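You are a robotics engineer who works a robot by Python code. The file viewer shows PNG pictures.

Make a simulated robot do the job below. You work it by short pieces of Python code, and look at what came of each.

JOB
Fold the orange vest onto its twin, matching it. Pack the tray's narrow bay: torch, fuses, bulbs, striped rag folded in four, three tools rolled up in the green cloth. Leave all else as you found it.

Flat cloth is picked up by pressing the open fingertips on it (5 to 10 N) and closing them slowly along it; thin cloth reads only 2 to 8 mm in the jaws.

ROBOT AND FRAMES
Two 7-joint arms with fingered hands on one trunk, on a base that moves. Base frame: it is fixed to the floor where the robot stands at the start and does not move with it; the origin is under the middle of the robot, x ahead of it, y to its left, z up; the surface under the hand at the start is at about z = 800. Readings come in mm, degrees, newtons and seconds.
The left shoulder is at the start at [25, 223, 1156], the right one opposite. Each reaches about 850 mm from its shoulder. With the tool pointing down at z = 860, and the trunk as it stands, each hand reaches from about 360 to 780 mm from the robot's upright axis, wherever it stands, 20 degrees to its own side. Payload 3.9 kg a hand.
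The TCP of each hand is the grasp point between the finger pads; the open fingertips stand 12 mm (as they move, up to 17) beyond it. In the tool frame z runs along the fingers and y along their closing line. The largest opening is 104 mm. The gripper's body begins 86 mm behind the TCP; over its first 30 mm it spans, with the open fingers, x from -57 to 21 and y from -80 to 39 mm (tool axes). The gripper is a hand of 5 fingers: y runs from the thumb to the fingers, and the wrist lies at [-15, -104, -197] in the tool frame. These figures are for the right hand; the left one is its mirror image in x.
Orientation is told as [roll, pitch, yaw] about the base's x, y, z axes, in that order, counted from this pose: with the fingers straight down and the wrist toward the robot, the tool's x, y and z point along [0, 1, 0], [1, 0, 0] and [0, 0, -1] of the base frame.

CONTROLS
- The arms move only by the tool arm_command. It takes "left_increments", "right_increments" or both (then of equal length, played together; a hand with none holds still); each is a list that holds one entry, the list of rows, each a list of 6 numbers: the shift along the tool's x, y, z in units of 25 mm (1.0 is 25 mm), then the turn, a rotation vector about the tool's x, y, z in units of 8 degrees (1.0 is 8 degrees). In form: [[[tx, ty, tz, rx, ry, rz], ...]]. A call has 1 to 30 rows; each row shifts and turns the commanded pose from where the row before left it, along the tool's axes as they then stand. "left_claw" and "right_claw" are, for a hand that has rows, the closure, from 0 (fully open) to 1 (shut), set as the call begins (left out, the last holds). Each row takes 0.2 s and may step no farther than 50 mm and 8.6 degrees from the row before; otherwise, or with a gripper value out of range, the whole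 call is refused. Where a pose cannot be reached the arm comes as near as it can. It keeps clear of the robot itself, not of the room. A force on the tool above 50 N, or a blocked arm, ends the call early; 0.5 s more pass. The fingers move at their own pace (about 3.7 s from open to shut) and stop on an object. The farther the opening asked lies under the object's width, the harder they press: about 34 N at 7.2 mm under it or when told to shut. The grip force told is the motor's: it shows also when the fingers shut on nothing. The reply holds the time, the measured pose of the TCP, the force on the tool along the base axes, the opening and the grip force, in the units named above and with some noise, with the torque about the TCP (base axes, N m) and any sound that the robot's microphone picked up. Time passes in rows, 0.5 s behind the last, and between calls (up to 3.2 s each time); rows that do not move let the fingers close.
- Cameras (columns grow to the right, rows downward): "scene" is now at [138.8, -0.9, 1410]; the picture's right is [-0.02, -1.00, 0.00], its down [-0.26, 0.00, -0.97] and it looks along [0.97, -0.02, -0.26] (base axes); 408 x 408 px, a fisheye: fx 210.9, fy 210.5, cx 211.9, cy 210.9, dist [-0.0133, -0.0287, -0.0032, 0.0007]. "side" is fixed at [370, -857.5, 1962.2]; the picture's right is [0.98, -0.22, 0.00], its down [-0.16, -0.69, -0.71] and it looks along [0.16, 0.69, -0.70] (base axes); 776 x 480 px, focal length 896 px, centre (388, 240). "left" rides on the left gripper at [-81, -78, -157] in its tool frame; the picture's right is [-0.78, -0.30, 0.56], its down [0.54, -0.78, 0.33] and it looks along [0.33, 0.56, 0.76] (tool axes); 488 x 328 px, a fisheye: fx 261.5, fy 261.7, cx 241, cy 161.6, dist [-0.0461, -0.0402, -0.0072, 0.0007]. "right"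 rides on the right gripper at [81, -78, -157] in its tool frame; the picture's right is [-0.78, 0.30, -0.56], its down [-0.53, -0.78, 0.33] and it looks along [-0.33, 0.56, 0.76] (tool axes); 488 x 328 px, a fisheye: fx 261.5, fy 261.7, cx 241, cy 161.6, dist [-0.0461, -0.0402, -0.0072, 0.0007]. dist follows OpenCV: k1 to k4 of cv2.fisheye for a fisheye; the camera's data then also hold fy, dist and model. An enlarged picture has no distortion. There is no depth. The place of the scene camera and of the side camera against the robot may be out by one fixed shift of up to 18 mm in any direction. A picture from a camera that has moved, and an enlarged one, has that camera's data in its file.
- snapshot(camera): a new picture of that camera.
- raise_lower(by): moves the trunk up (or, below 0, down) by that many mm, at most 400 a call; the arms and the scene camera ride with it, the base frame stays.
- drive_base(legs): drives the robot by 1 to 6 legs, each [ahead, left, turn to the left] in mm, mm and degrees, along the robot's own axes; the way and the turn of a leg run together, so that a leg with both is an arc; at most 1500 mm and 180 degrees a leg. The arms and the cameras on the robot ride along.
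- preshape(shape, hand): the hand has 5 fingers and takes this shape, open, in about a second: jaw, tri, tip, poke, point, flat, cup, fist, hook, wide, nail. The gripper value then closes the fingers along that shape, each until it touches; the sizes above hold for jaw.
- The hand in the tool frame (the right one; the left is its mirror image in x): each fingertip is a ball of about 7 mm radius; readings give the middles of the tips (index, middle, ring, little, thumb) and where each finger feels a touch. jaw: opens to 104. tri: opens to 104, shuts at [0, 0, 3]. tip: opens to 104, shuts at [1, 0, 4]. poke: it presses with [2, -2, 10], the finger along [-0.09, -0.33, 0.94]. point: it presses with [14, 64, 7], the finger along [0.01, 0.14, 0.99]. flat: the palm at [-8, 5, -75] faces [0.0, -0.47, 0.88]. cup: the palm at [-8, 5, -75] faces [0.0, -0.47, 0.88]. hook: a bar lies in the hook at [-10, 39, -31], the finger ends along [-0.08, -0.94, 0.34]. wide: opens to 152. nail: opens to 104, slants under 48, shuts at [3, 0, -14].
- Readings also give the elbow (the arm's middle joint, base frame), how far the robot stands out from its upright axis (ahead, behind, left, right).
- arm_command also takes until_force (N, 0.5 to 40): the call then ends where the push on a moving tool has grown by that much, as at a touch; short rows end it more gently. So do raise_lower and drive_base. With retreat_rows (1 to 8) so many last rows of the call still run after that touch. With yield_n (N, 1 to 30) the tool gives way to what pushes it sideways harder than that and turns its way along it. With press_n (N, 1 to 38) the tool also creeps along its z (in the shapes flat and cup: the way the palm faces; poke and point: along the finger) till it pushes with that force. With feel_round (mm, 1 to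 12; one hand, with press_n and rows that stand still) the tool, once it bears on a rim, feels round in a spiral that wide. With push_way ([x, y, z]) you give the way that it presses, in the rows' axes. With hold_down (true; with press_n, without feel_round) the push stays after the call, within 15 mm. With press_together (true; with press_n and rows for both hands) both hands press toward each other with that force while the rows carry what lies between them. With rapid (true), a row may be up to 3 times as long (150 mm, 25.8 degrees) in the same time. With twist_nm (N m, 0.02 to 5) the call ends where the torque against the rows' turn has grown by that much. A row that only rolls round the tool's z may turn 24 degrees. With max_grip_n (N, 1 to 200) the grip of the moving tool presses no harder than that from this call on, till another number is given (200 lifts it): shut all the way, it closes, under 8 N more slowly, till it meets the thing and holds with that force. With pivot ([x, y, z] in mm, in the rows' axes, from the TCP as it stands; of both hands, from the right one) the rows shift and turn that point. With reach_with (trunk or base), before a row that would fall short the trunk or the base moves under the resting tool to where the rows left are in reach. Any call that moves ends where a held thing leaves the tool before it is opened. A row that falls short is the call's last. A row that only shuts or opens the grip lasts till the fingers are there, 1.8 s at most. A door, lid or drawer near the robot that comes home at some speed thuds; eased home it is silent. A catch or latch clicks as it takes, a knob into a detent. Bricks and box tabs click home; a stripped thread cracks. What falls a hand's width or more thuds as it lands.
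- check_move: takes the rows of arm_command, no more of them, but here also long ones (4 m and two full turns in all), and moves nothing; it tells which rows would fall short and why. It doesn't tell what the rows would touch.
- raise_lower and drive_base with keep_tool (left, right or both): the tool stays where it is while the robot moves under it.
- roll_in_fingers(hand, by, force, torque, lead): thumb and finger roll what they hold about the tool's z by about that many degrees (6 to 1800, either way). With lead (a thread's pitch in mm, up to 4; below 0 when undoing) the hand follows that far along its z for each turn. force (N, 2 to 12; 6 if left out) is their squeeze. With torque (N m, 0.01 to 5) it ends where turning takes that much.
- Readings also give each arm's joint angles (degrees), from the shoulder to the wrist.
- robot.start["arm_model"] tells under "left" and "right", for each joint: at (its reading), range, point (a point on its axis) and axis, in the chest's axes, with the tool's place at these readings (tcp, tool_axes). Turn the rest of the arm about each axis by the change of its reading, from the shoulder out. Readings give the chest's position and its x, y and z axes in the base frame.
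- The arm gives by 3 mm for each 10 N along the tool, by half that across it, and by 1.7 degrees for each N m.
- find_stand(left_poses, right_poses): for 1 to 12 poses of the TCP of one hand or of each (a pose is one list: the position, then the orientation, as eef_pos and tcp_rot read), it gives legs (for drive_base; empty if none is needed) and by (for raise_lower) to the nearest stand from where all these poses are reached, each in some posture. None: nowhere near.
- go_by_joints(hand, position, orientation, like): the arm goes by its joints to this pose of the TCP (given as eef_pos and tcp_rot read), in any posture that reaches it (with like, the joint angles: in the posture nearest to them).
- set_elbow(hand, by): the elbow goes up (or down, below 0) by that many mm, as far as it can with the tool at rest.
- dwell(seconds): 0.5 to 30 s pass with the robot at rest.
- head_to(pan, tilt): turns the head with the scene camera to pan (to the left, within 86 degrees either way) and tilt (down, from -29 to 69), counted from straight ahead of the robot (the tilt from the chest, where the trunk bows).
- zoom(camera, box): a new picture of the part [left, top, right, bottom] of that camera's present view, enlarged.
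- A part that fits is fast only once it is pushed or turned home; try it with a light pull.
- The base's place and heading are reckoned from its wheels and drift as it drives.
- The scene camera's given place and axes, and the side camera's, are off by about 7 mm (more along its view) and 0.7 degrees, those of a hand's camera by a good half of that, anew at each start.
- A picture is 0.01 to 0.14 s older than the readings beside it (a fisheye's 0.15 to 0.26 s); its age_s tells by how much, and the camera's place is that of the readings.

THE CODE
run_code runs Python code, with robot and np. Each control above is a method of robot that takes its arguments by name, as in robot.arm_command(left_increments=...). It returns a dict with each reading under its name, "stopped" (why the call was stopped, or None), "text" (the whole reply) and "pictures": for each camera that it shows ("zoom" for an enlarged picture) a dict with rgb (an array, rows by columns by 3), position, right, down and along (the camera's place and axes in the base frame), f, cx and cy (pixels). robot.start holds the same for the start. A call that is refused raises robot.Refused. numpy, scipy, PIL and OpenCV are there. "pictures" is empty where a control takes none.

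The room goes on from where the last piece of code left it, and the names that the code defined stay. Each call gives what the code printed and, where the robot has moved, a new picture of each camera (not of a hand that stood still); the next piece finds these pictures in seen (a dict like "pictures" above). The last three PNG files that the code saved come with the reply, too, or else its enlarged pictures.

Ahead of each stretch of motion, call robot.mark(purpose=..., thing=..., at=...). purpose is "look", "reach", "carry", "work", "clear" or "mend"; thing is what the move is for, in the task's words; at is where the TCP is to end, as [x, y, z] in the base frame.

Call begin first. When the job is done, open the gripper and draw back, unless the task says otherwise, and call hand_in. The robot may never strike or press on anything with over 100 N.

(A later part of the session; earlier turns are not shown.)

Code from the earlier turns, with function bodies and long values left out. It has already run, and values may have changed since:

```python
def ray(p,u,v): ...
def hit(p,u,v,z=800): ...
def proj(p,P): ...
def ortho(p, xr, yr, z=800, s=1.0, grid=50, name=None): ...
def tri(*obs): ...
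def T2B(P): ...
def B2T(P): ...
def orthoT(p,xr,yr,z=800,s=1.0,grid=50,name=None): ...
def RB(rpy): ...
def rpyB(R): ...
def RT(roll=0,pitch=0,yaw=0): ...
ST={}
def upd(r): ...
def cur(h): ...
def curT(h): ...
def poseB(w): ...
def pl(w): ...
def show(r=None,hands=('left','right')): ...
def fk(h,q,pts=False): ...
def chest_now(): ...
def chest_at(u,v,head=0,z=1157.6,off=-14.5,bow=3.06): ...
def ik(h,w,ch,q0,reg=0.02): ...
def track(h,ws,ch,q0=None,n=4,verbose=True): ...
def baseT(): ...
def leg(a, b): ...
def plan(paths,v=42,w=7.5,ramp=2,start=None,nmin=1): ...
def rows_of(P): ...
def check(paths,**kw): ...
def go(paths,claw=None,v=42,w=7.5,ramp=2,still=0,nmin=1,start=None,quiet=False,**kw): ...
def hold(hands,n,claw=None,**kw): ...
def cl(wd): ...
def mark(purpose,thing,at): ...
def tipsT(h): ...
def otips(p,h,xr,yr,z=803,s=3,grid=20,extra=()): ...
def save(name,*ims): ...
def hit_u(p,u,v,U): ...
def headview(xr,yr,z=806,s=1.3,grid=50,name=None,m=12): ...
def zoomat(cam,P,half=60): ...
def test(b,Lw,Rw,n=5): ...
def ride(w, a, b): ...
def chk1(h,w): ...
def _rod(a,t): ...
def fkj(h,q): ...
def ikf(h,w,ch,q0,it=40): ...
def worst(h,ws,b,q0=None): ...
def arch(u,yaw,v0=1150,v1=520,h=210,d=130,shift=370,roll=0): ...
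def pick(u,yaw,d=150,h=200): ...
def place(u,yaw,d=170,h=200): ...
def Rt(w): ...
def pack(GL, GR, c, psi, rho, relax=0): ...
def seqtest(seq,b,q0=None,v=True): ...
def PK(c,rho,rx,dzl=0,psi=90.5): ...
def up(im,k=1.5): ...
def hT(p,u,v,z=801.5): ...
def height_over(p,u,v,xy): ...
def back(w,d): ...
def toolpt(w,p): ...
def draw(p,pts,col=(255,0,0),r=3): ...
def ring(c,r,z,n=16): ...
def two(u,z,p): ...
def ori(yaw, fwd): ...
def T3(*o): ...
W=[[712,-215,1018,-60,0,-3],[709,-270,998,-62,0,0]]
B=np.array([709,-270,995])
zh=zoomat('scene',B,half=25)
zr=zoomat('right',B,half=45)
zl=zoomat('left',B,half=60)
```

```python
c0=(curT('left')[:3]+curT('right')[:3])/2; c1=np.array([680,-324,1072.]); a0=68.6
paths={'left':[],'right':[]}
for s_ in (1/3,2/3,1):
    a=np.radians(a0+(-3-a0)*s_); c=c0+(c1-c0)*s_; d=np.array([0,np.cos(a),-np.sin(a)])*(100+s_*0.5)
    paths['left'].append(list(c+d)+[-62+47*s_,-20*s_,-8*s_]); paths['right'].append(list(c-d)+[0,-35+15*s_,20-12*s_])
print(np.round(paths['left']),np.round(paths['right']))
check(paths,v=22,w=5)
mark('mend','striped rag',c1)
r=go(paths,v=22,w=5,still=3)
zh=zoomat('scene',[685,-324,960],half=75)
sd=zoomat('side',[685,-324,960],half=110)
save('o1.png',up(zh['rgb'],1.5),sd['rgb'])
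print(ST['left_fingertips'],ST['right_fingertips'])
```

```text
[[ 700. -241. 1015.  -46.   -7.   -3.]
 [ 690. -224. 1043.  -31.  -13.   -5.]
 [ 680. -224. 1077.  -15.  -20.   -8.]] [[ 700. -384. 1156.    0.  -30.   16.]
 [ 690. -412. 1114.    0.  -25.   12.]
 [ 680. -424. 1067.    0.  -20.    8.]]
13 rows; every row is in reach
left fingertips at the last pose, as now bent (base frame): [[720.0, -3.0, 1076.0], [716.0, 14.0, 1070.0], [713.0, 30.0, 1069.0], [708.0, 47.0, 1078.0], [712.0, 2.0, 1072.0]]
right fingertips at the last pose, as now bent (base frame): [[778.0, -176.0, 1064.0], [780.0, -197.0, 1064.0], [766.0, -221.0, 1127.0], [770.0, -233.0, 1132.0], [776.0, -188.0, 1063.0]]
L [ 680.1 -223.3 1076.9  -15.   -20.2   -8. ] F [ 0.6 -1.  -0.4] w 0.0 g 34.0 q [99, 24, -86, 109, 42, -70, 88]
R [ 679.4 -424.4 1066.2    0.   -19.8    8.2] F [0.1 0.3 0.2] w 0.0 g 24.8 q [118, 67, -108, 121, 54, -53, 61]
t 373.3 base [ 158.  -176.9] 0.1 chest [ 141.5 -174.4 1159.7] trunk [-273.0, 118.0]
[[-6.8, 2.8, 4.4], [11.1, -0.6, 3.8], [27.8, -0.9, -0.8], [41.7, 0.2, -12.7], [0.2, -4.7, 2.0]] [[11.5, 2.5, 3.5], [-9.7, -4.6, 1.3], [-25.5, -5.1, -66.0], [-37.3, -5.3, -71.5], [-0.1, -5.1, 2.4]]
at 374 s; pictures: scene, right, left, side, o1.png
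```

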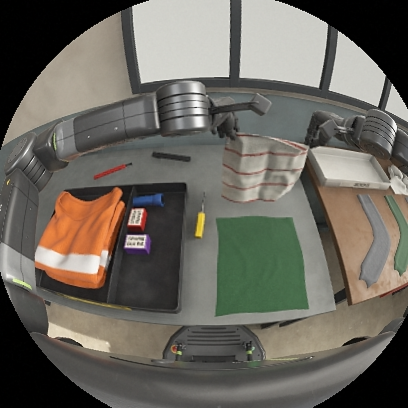

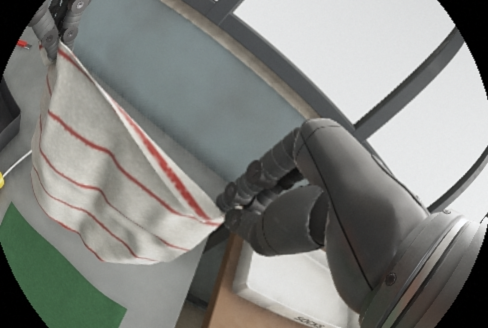

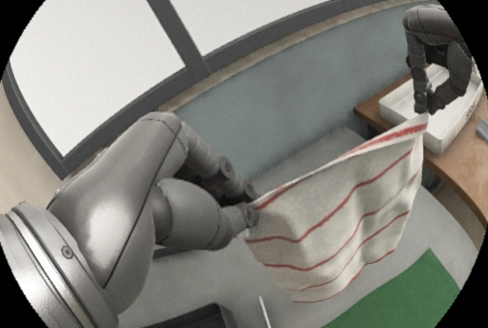

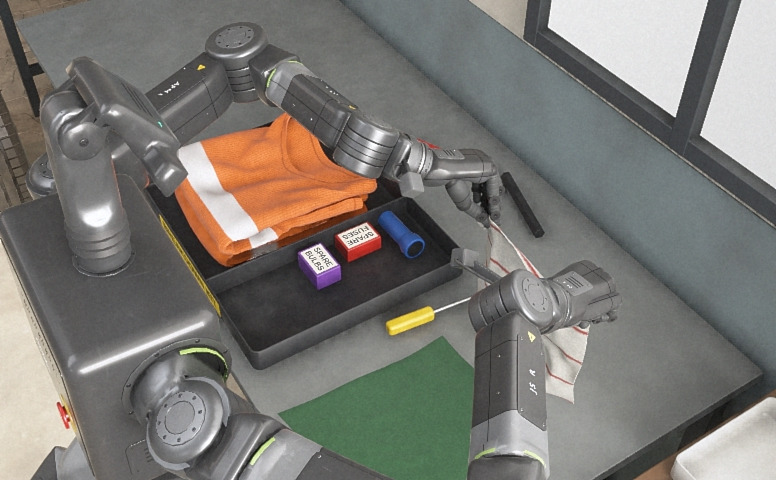

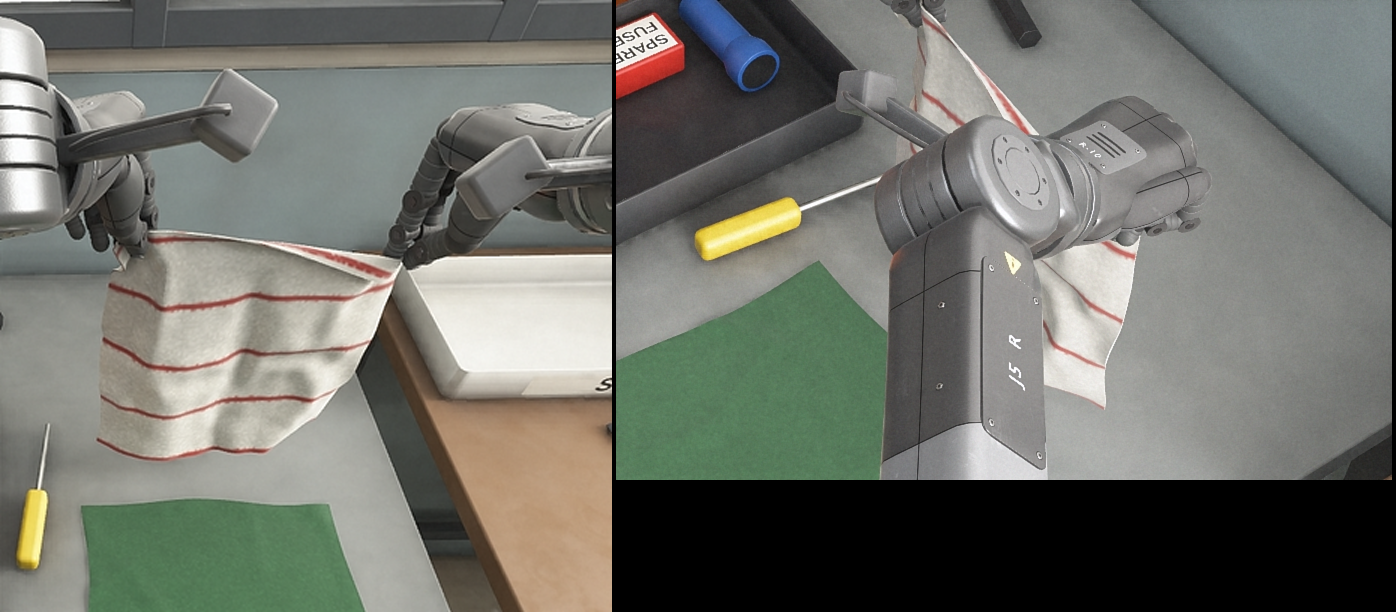

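```python
for z_ in (830,840,850,860):
    P=hT(sd,1105-616,408,z_)+[-5,-11,0]; print(z_,P,proj(zh,T2B(P))*1.5)
for px in [(98,440),(135,457),(210,450),(268,450)]:
    print(px,hT(zh,px[0]/1.5,px[1]/1.5,843))
z2=zoomat('scene',[690,-380,880],half=30); z3=zoomat('left',[690,-360,870],half=60); z4=zoomat('right',[690,-360,870],half=70)
save('o1.png',z2['rgb'],z3['rgb'],z4['rgb'])
```

```text
830 [ 725.4 -412.9  830. ] [295.2 425.3]
840 [ 719.6 -417.5  840. ] [303.5 423. ]
850 [ 713.8 -422.2  850. ] [312.1 420.6]
860 [ 708.1 -426.9  860. ] [321.  418.1]
(98, 440) [ 693.1 -202.2  843. ]
(135, 457) [ 670.9 -238.5  843. ]
(210, 450) [ 680.1 -314.4  843. ]
(268, 450) [ 680.3 -372.6  843. ]
at 374 s; pictures: o1.png
```

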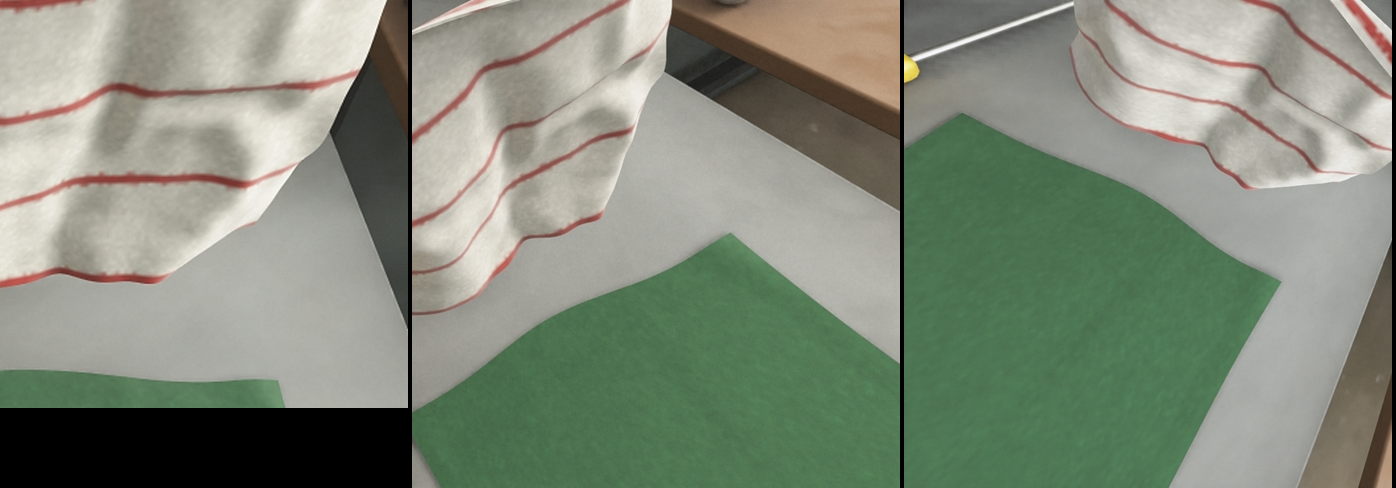

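```python
prof=[(668,1040,-20),(703,1010,-20),(772,958,-17),(845,905,-15)]
paths={'left':[[u_,-226,z_+8,-15,p_,-8] for u_,z_,p_ in prof],'right':[[u_,-424.5,z_,0,p_,8] for u_,z_,p_ in prof]}
check(paths,v=18)
mark('mend','striped rag',[845,-325,908])
r=go(paths,v=18)
im,zv=headview((620,900),(-490,-160),z=803,s=2.3,grid=20)
pl0=robot.snapshot(camera='left')['pictures']['left']; pr=robot.snapshot(camera='right')['pictures']['right']
save('o1.png',im,up(zv['rgb'],1.3))
save('o2.png',up(pl0['rgb'],1.5),up(pr['rgb'],1.5))
```

```text
17 rows; every row is in reach
left fingertips at the last pose, as now bent (base frame): [[878.0, 46.0, 912.0], [872.0, 63.0, 906.0], [869.0, 80.0, 906.0], [866.0, 96.0, 914.0], [869.0, 52.0, 909.0]]
right fingertips at the last pose, as now bent (base frame): [[935.0, -123.0, 904.0], [938.0, -145.0, 905.0], [928.0, -166.0, 969.0], [932.0, -177.0, 974.0], [933.0, -136.0, 904.0]]
L [ 845.4 -226.7  913.2  -14.9  -15.    -8.1] F [ 0.4 -0.4 -0.4] w 0.0 g 33.6 q [85, 9, -94, 60, 47, -38, 68]
R [ 846.2 -424.5  906.9   -0.   -15.6    8. ] F [-0.1 -0.1  0.4] w 0.0 g 24.9 q [98, 40, -115, 75, 54, -27, 57]
t 378.2 base [ 158.  -176.9] 0.1 chest [ 143.  -174.5 1159.4] trunk [-273.0, 118.0]
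at 378 s; pictures: scene, right, left, side, o1.png, o2.png
```

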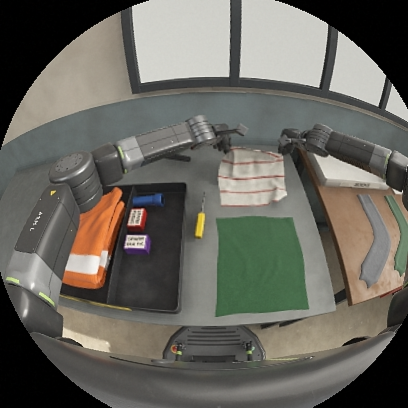

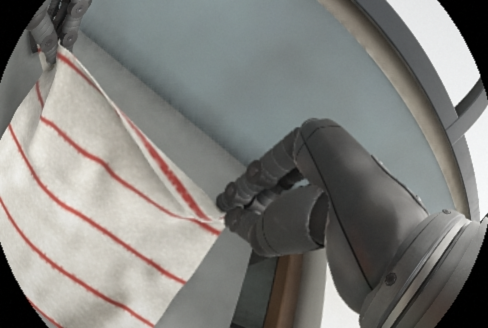

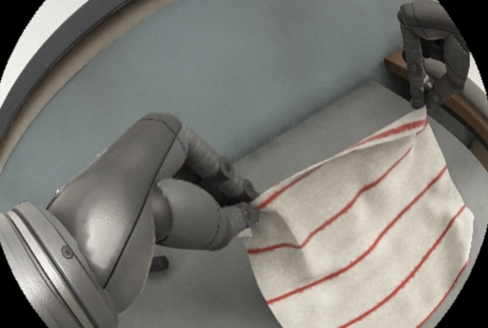

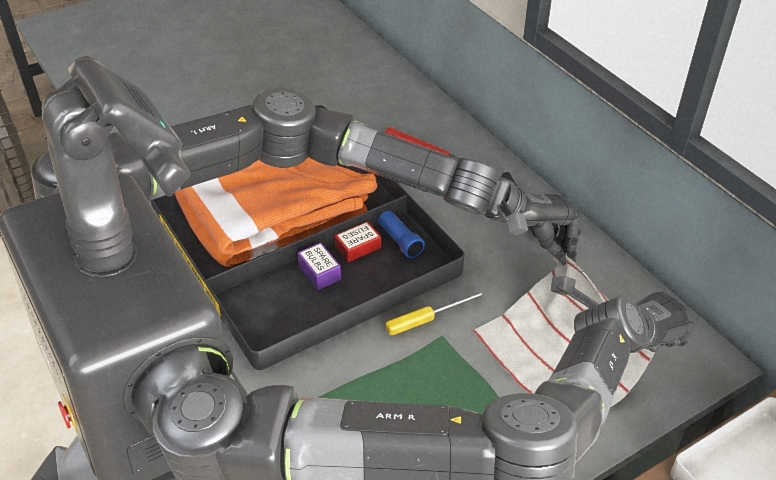

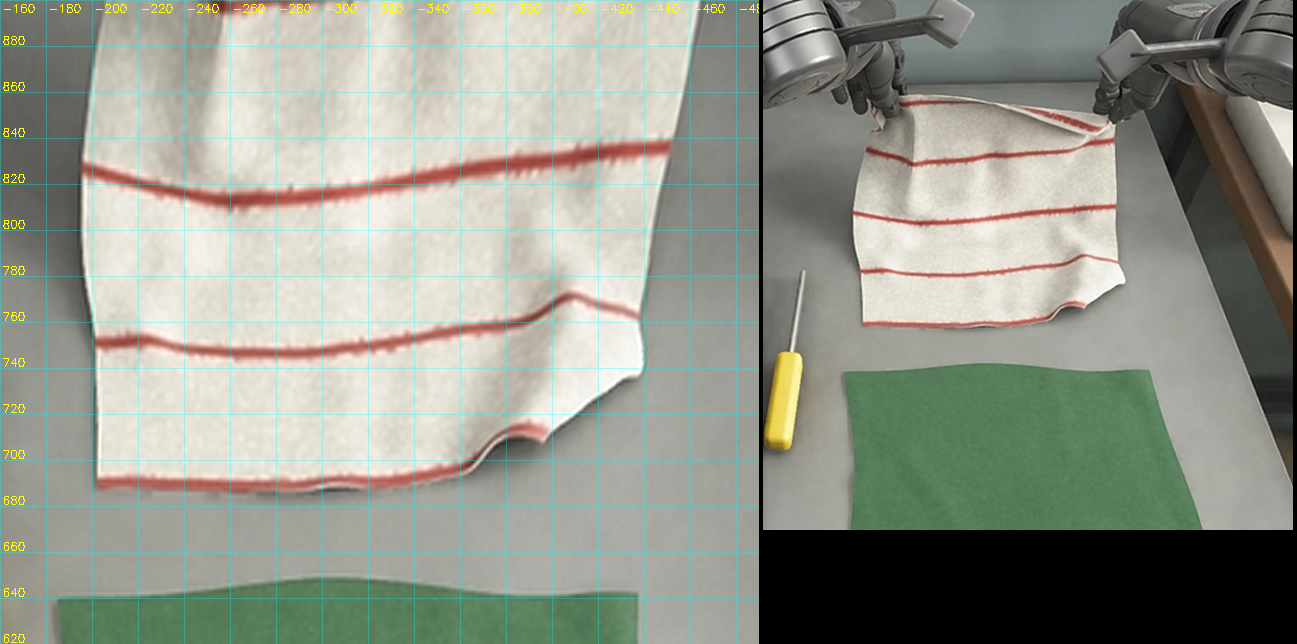

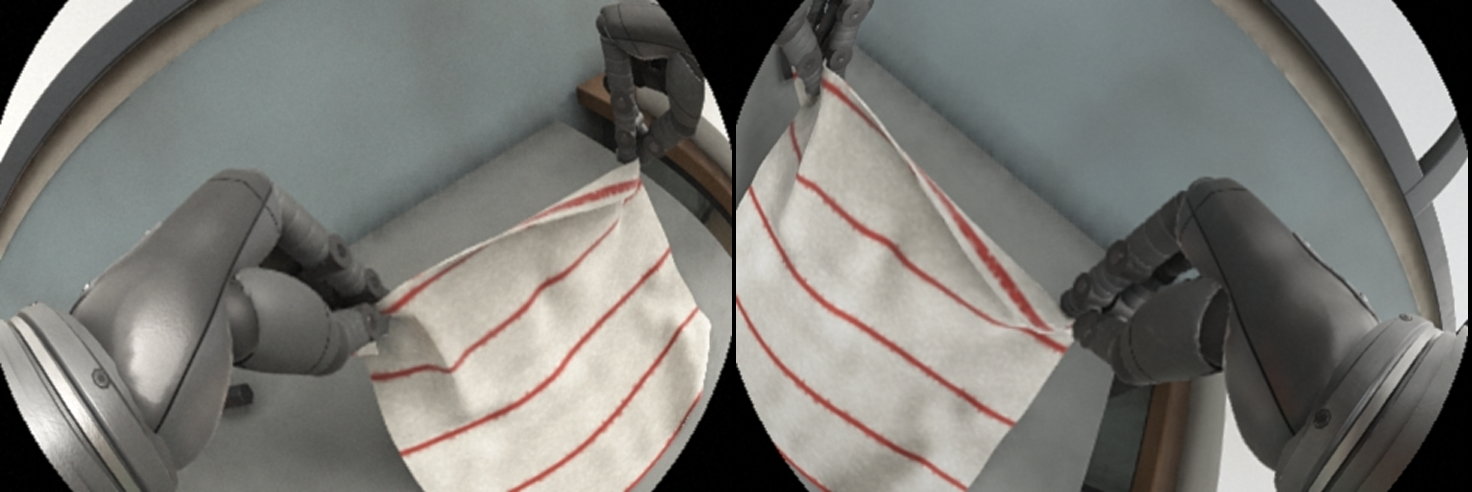

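```python
z2=zoomat('scene',[725,-410,805],half=17); z3=zoomat('left',[730,-410,805],half=40); z4=zoomat('right',[740,-410,805],half=50)
save('o1.png',up(z2['rgb'],1.3),z3['rgb'],z4['rgb'])
```

```text
at 378 s; pictures: o1.png
```

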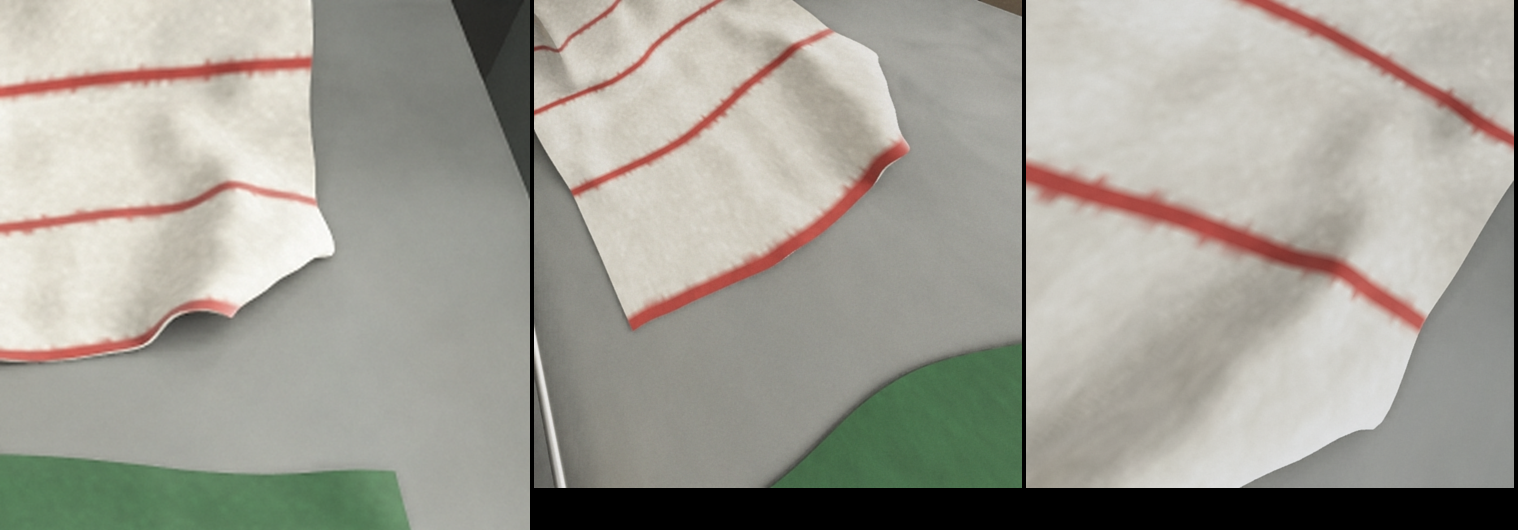

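```python
prof=[(862,965,-22)]
paths={'left':[[u_,-222,z_+8,-15,p_,-8] for u_,z_,p_ in prof],'right':[[u_,-420.5,z_,0,p_,8] for u_,z_,p_ in prof]}
p2={'left':paths['left']+[[900,-222,913,-15,-28,-8]],'right':paths['right']+[[900,-420.5,905,0,-28,8]]}
check(p2,v=18)
mark('mend','striped rag',[862,-322,968])
r=go(paths,v=14)
im,zv=headview((660,940),(-490,-160),z=803,s=2.3,grid=20)
save('o1.png',im,up(zv['rgb'],1.3))
```

```text
10 rows; every row is in reach
left fingertips at the last pose, as now bent (base frame): [[928.0, 68.0, 912.0], [924.0, 85.0, 906.0], [921.0, 102.0, 906.0], [916.0, 118.0, 914.0], [920.0, 73.0, 908.0]]
right fingertips at the last pose, as now bent (base frame): [[985.0, -102.0, 902.0], [988.0, -124.0, 901.0], [966.0, -151.0, 961.0], [970.0, -163.0, 965.0], [984.0, -115.0, 900.0]]
L [ 861.9 -221.4  972.7  -14.9  -21.9   -8.1] F [ 0.3 -0.6 -0.2] w 0.0 g 33.7 q [89, 11, -93, 64, 42, -38, 72]
R [ 862.2 -420.4  964.4    0.   -21.5    7.9] F [0.  0.1 0. ] w 0.0 g 25.4 q [102, 42, -113, 77, 50, -28, 60]
t 380.2 base [ 158.  -176.9] 0.1 chest [ 143.4 -174.3 1158.3] trunk [-273.0, 118.0]
at 380 s; pictures: scene, right, left, side, o1.png
```

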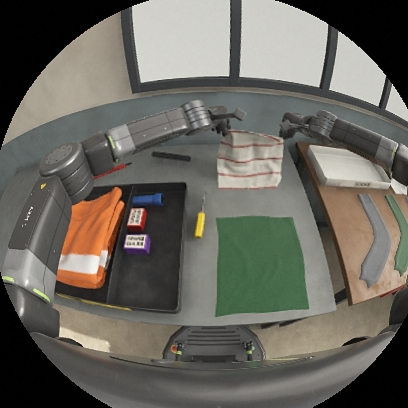

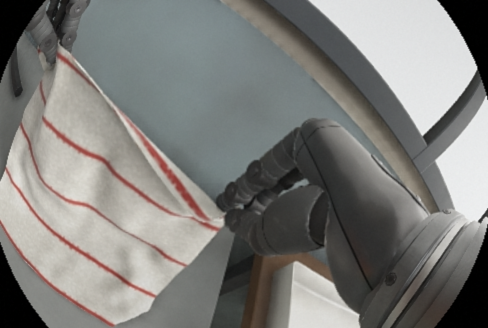

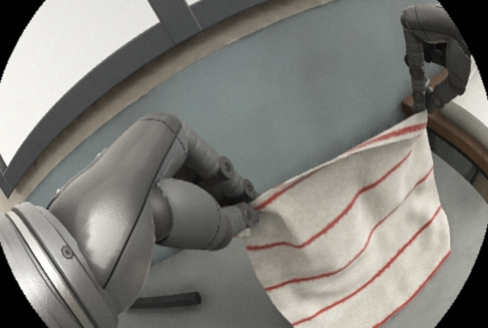

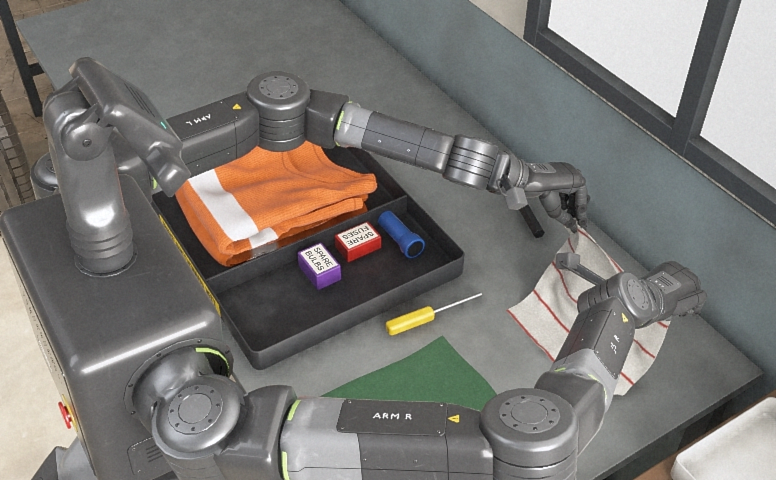

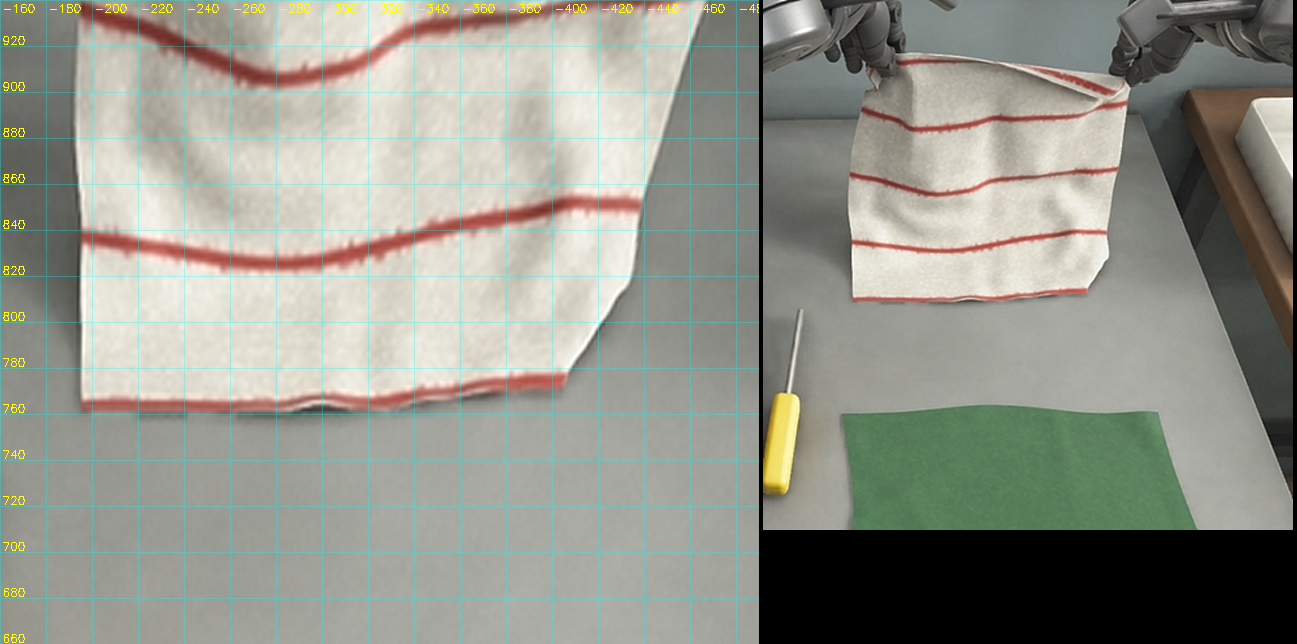

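```python
prof=[(850,1045,-24),(740,1062,-22),(628,1050,-18)]
paths={'left':[[u_,-224,z_+9,-15,p_,-8] for u_,z_,p_ in prof],'right':[[u_,-422.5,z_,0,p_,8] for u_,z_,p_ in prof]}
check(paths,v=26)
mark('mend','striped rag',[628,-323,1054])
r=go(paths,v=26,still=3)
z2=zoomat('scene',[640,-320,860],half=55); z3=zoomat('left',[640,-340,850],half=70); sd=zoomat('side',[650,-380,860],half=60)
save('o1.png',z2['rgb'],z3['rgb']); save('o2.png',sd['rgb'])
```

```text
14 rows; every row is in reach
left fingertips at the last pose, as now bent (base frame): [[671.0, -21.0, 1058.0], [666.0, -4.0, 1052.0], [662.0, 13.0, 1051.0], [659.0, 29.0, 1060.0], [663.0, -15.0, 1054.0]]
right fingertips at the last pose, as now bent (base frame): [[727.0, -190.0, 1046.0], [730.0, -212.0, 1047.0], [718.0, -235.0, 1111.0], [722.0, -246.0, 1115.0], [726.0, -203.0, 1046.0]]
L [ 627.5 -224.5 1058.8  -15.3  -18.    -7.7] F [ 0.3 -0.5 -0.4] w 0.0 g 33.8 q [100, 24, -88, 119, 43, -76, 97]
R [ 628.1 -422.4 1049.4    0.3  -18.1    7.8] F [-0.1 -0.1  0.1] w 0.0 g 25.1 q [122, 72, -112, 131, 52, -57, 65]
t 383.7 base [ 158.  -176.9] 0.1 chest [ 141.4 -174.5 1158.7] trunk [-273.0, 118.0]
at 385 s; pictures: scene, right, left, side, o1.png, o2.png
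```

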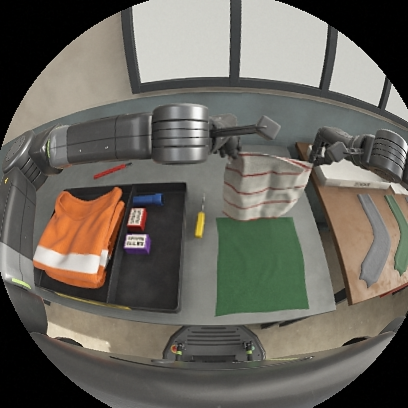

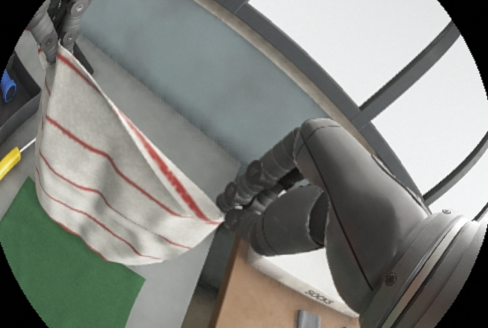

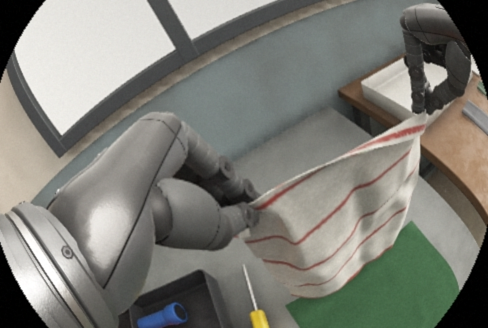

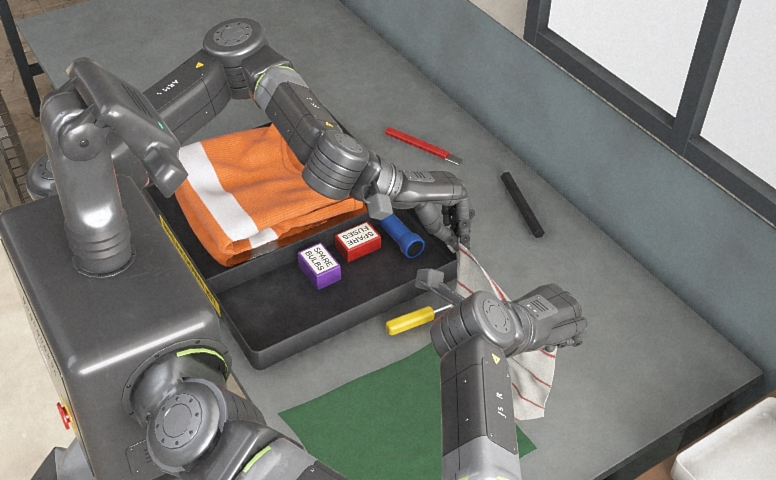

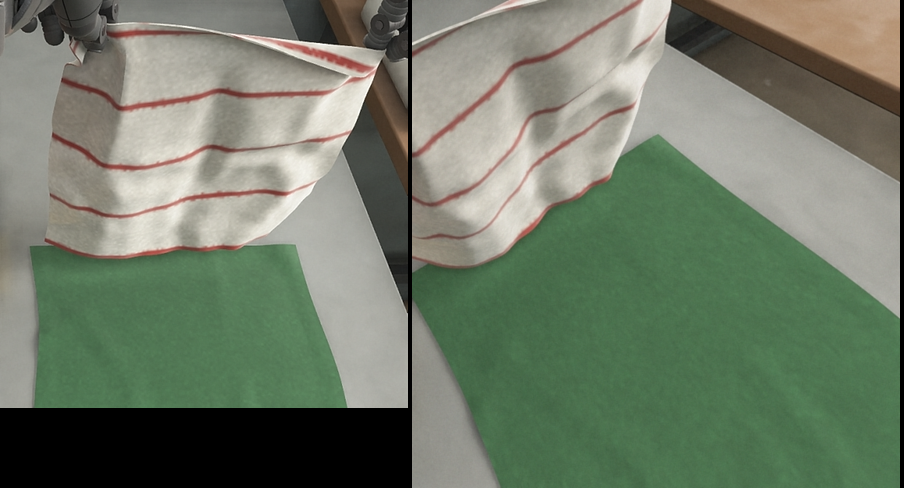

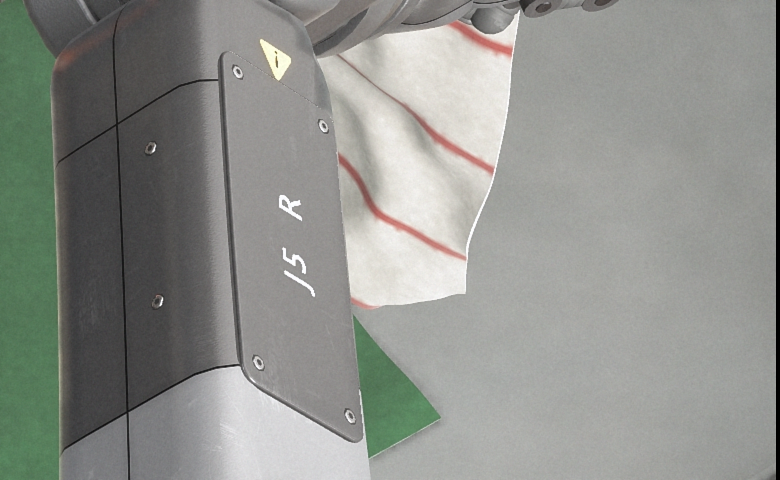

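```python
prof=[(562,-424,1040,-6),(570,-424,1017,-6),(615,-420,993,-12),(705,-408,984,-17)]
paths={'left':[[u_,v_+198.5,z_+9,-15,p_,-8] for u_,v_,z_,p_ in prof],'right':[[u_,v_,z_,0,p_,8] for u_,v_,z_,p_ in prof]}
rr=check(paths,v=16)
if 'every row is in reach' in rr['text']:
    mark('mend','striped rag',[705,-310,988])
    r=go(paths,v=16)
    im,zv=headview((560,800),(-490,-160),z=803,s=2.3,grid=20)
    save('o1.png',im,up(zv['rgb'],1.3))
```

```text
17 rows; every row is in reach
left fingertips at the last pose, as now bent (base frame): [[740.0, 18.0, 992.0], [734.0, 35.0, 986.0], [731.0, 52.0, 986.0], [728.0, 68.0, 994.0], [731.0, 23.0, 989.0]]
right fingertips at the last pose, as now bent (base frame): [[796.0, -152.0, 981.0], [798.0, -174.0, 982.0], [787.0, -196.0, 1046.0], [791.0, -207.0, 1051.0], [794.0, -165.0, 981.0]]
L [ 704.9 -209.6  993.1  -14.7  -16.8   -8.2] F [ 0.5 -0.5 -0.4] w 0.0 g 33.7 q [94, 25, -93, 104, 38, -61, 90]
R [ 704.8 -408.5  984.1   -0.   -17.2    8. ] F [-0.3 -0.1  0.3] w 0.0 g 25.4 q [111, 60, -115, 115, 42, -47, 72]
t 390.6 base [ 158.  -176.9] 0.1 chest [ 142.1 -174.2 1158.2] trunk [-273.0, 118.0]
at 391 s; pictures: scene, right, left, side, o1.png
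```

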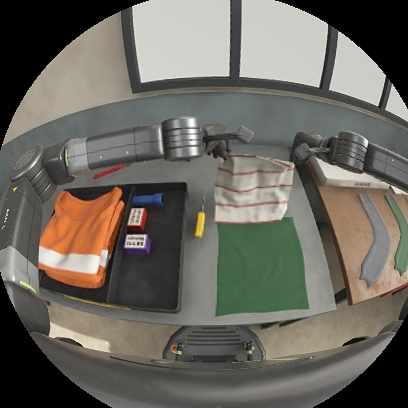

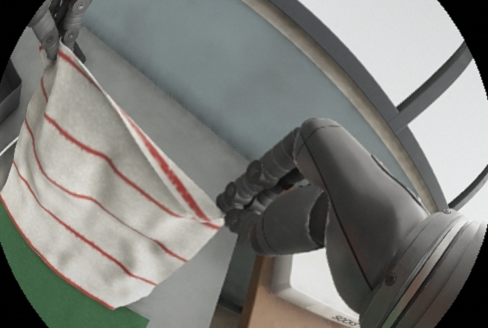

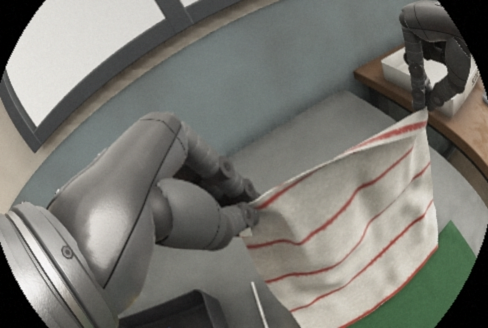

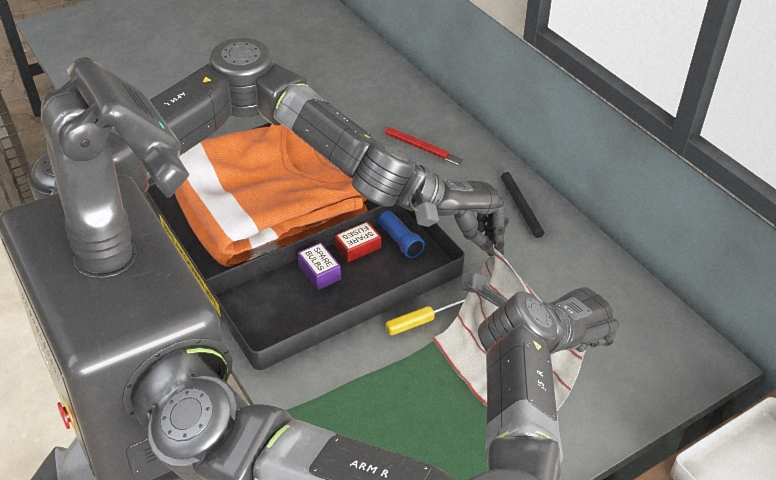

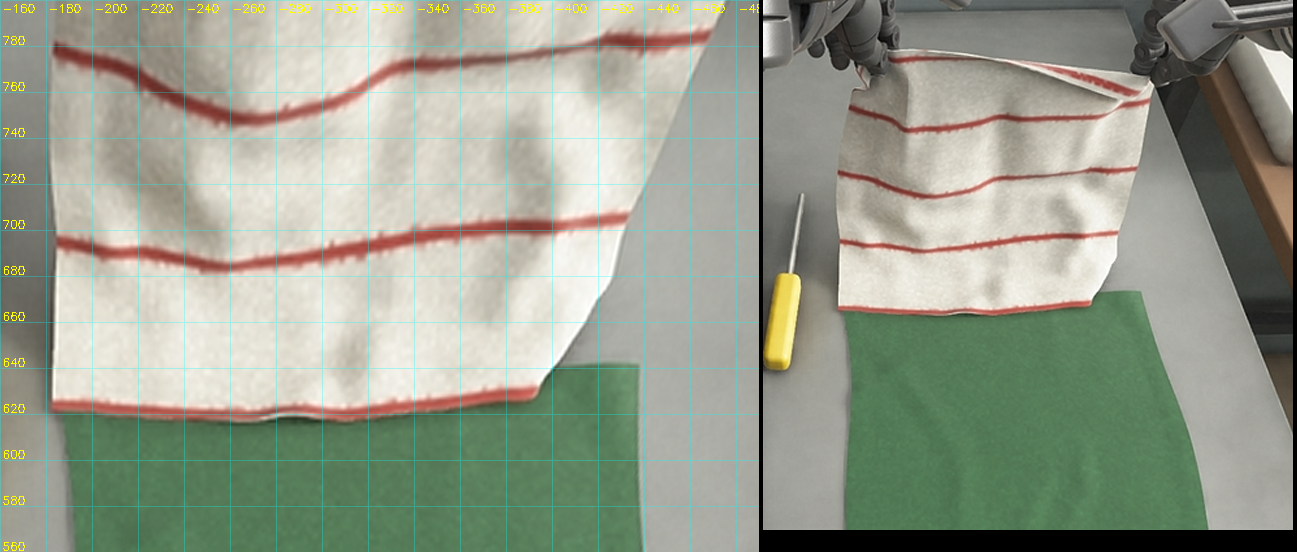

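```python
prof=[(785,-412,948,-17),(852,-416,900,-17),(800,-416,888,-8),(757,-416,856,-3)]
paths={'left':[[u_,v_+198.5,z_+8,-12,p_,-8] for u_,v_,z_,p_ in prof],'right':[[u_,v_,z_,0,p_,8] for u_,v_,z_,p_ in prof]}
rr=check(paths,v=17)
if 'every row is in reach' in rr['text']:
    mark('mend','striped rag',[757,-316,860])
    r=go(paths,v=17)
    im,zv=headview((640,880),(-490,-150),z=803,s=2.3,grid=20)
    save('o1.png',im,up(zv['rgb'],1.3))
    zl=zoomat('left',[720,-220,815],half=70); zr=zoomat('right',[730,-410,815],half=70)
    save('o2.png',zl['rgb'],zr['rgb'])
```

```text
19 rows; every row is in reach
left fingertips at the last pose, as now bent (base frame): [[792.0, 27.0, 862.0], [785.0, 44.0, 858.0], [782.0, 61.0, 859.0], [781.0, 77.0, 867.0], [784.0, 33.0, 861.0]]
right fingertips at the last pose, as now bent (base frame): [[847.0, -143.0, 852.0], [850.0, -165.0, 855.0], [853.0, -180.0, 922.0], [859.0, -191.0, 927.0], [846.0, -156.0, 854.0]]
L [ 757.8 -217.3  864.4  -12.2   -3.4   -7.9] F [ 0.3 -0.7 -0.3] w 0.0 g 34.0 q [85, 14, -98, 77, 50, -50, 75]
R [ 757.  -415.9  855.6   -0.1   -2.8    8.1] F [0.1 0.3 0.6] w 0.0 g 25.3 q [101, 44, -123, 89, 59, -35, 60]
t 394.9 base [ 158.  -176.9] 0.1 chest [ 142.9 -174.2 1158.7] trunk [-273.0, 118.0]
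at 395 s; pictures: scene, right, left, side, o1.png, o2.png
```

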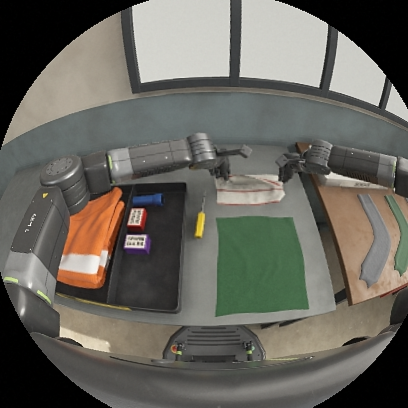

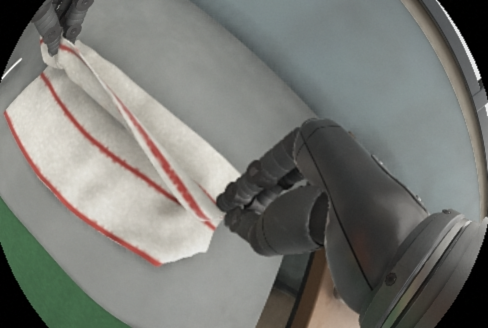

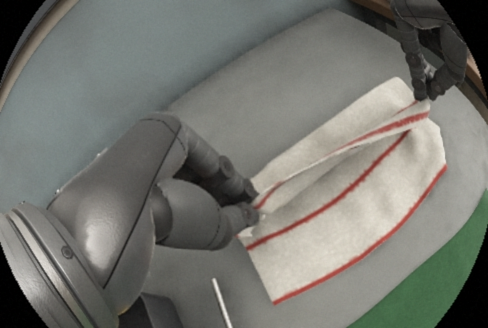

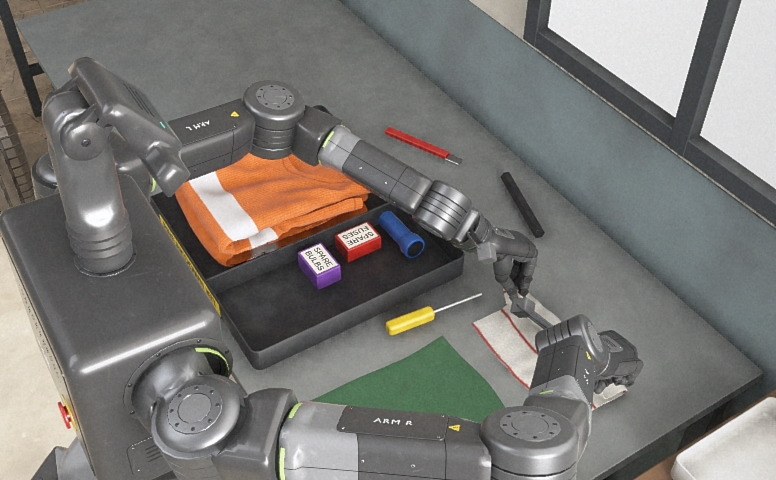

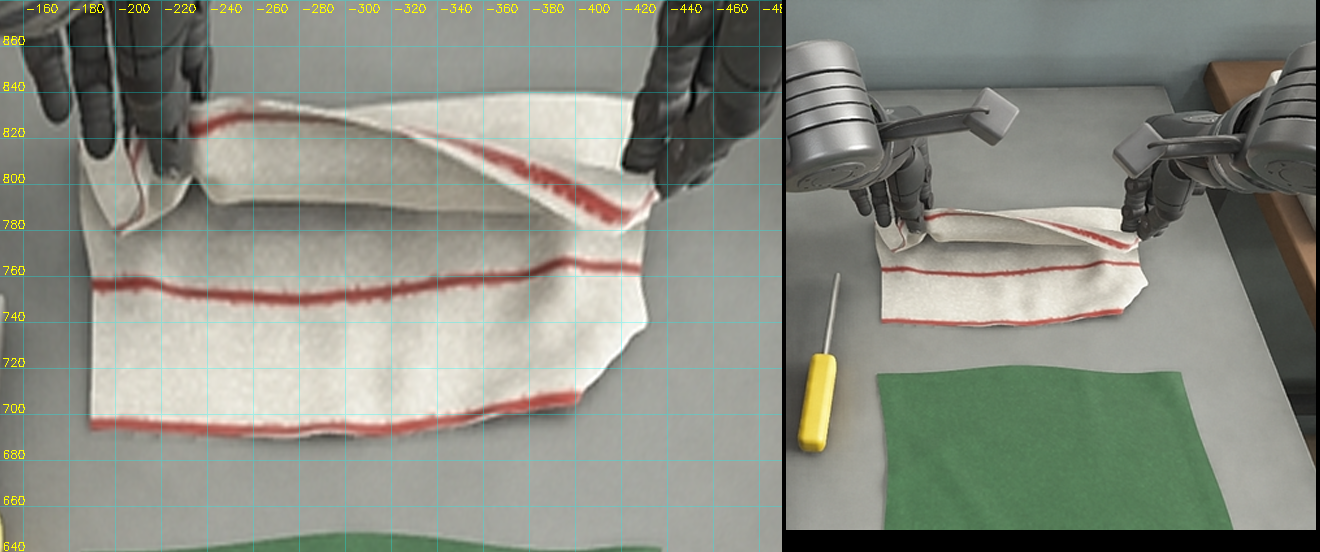

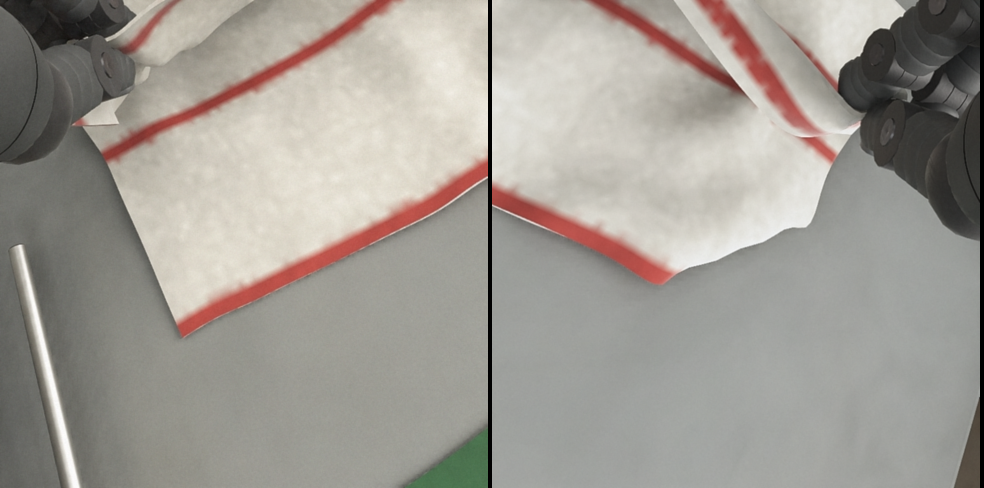

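```python
paths={'left':[[728,-217,842,-8,-1,-8],[712,-217,821,-5,0,-8]],'right':[[752,-414,838,0,-2,6],[748,-412.5,822,0,-2,3]]}
check(paths,v=12)
mark('mend','striped rag',[730,-315,820])
r=go(paths,v=12,ramp=1)
im,zv=headview((660,860),(-470,-160),z=805,s=2.5,grid=20)
save('o1.png',im,up(zv['rgb'],1.3))
zl=zoomat('left',[720,-220,810],half=70); zr=zoomat('right',[740,-410,810],half=70)
save('o2.png',zl['rgb'],zr['rgb']); print(tipsT('left'),tipsT('right'))
```

```text
8 rows; every row is in reach
left fingertips at the last pose, as now bent (base frame): [[748.0, 13.0, 818.0], [741.0, 30.0, 816.0], [738.0, 47.0, 819.0], [737.0, 62.0, 829.0], [740.0, 19.0, 818.0]]
right fingertips at the last pose, as now bent (base frame): [[838.0, -143.0, 818.0], [839.0, -165.0, 821.0], [843.0, -180.0, 888.0], [847.0, -191.0, 893.0], [836.0, -156.0, 820.0]]
L [ 711.6 -217.8  821.2   -5.     0.    -7.9] F [ 0.7 -0.4 -0.1] w 0.0 g 34.2 q [84, 12, -102, 82, 46, -58, 81]
R [ 748.  -413.   822.2    0.    -2.2    3.1] F [ 0.2 -0.2  0.7] w 0.0 g 24.7 q [97, 43, -122, 89, 50, -38, 72]
t 397.2 base [ 158.  -176.9] 0.1 chest [ 142.9 -174.3 1157.6] trunk [-273.0, 118.0]
[[ 713.3 -225.3  817.4]
 [ 713.  -205.9  816.3]
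 [ 714.5 -190.2  819.6]
 [ 717.6 -175.6  830.2]
 [ 707.7 -217.   818.6]] [[ 750.  -401.4  818.8]
 [ 744.  -422.9  820.7]
 [ 741.8 -438.9  888. ]
 [ 742.  -450.7  893.4]
 [ 743.  -413.4  819.6]]
at 399 s; pictures: scene, right, left, side, o1.png, o2.png
```

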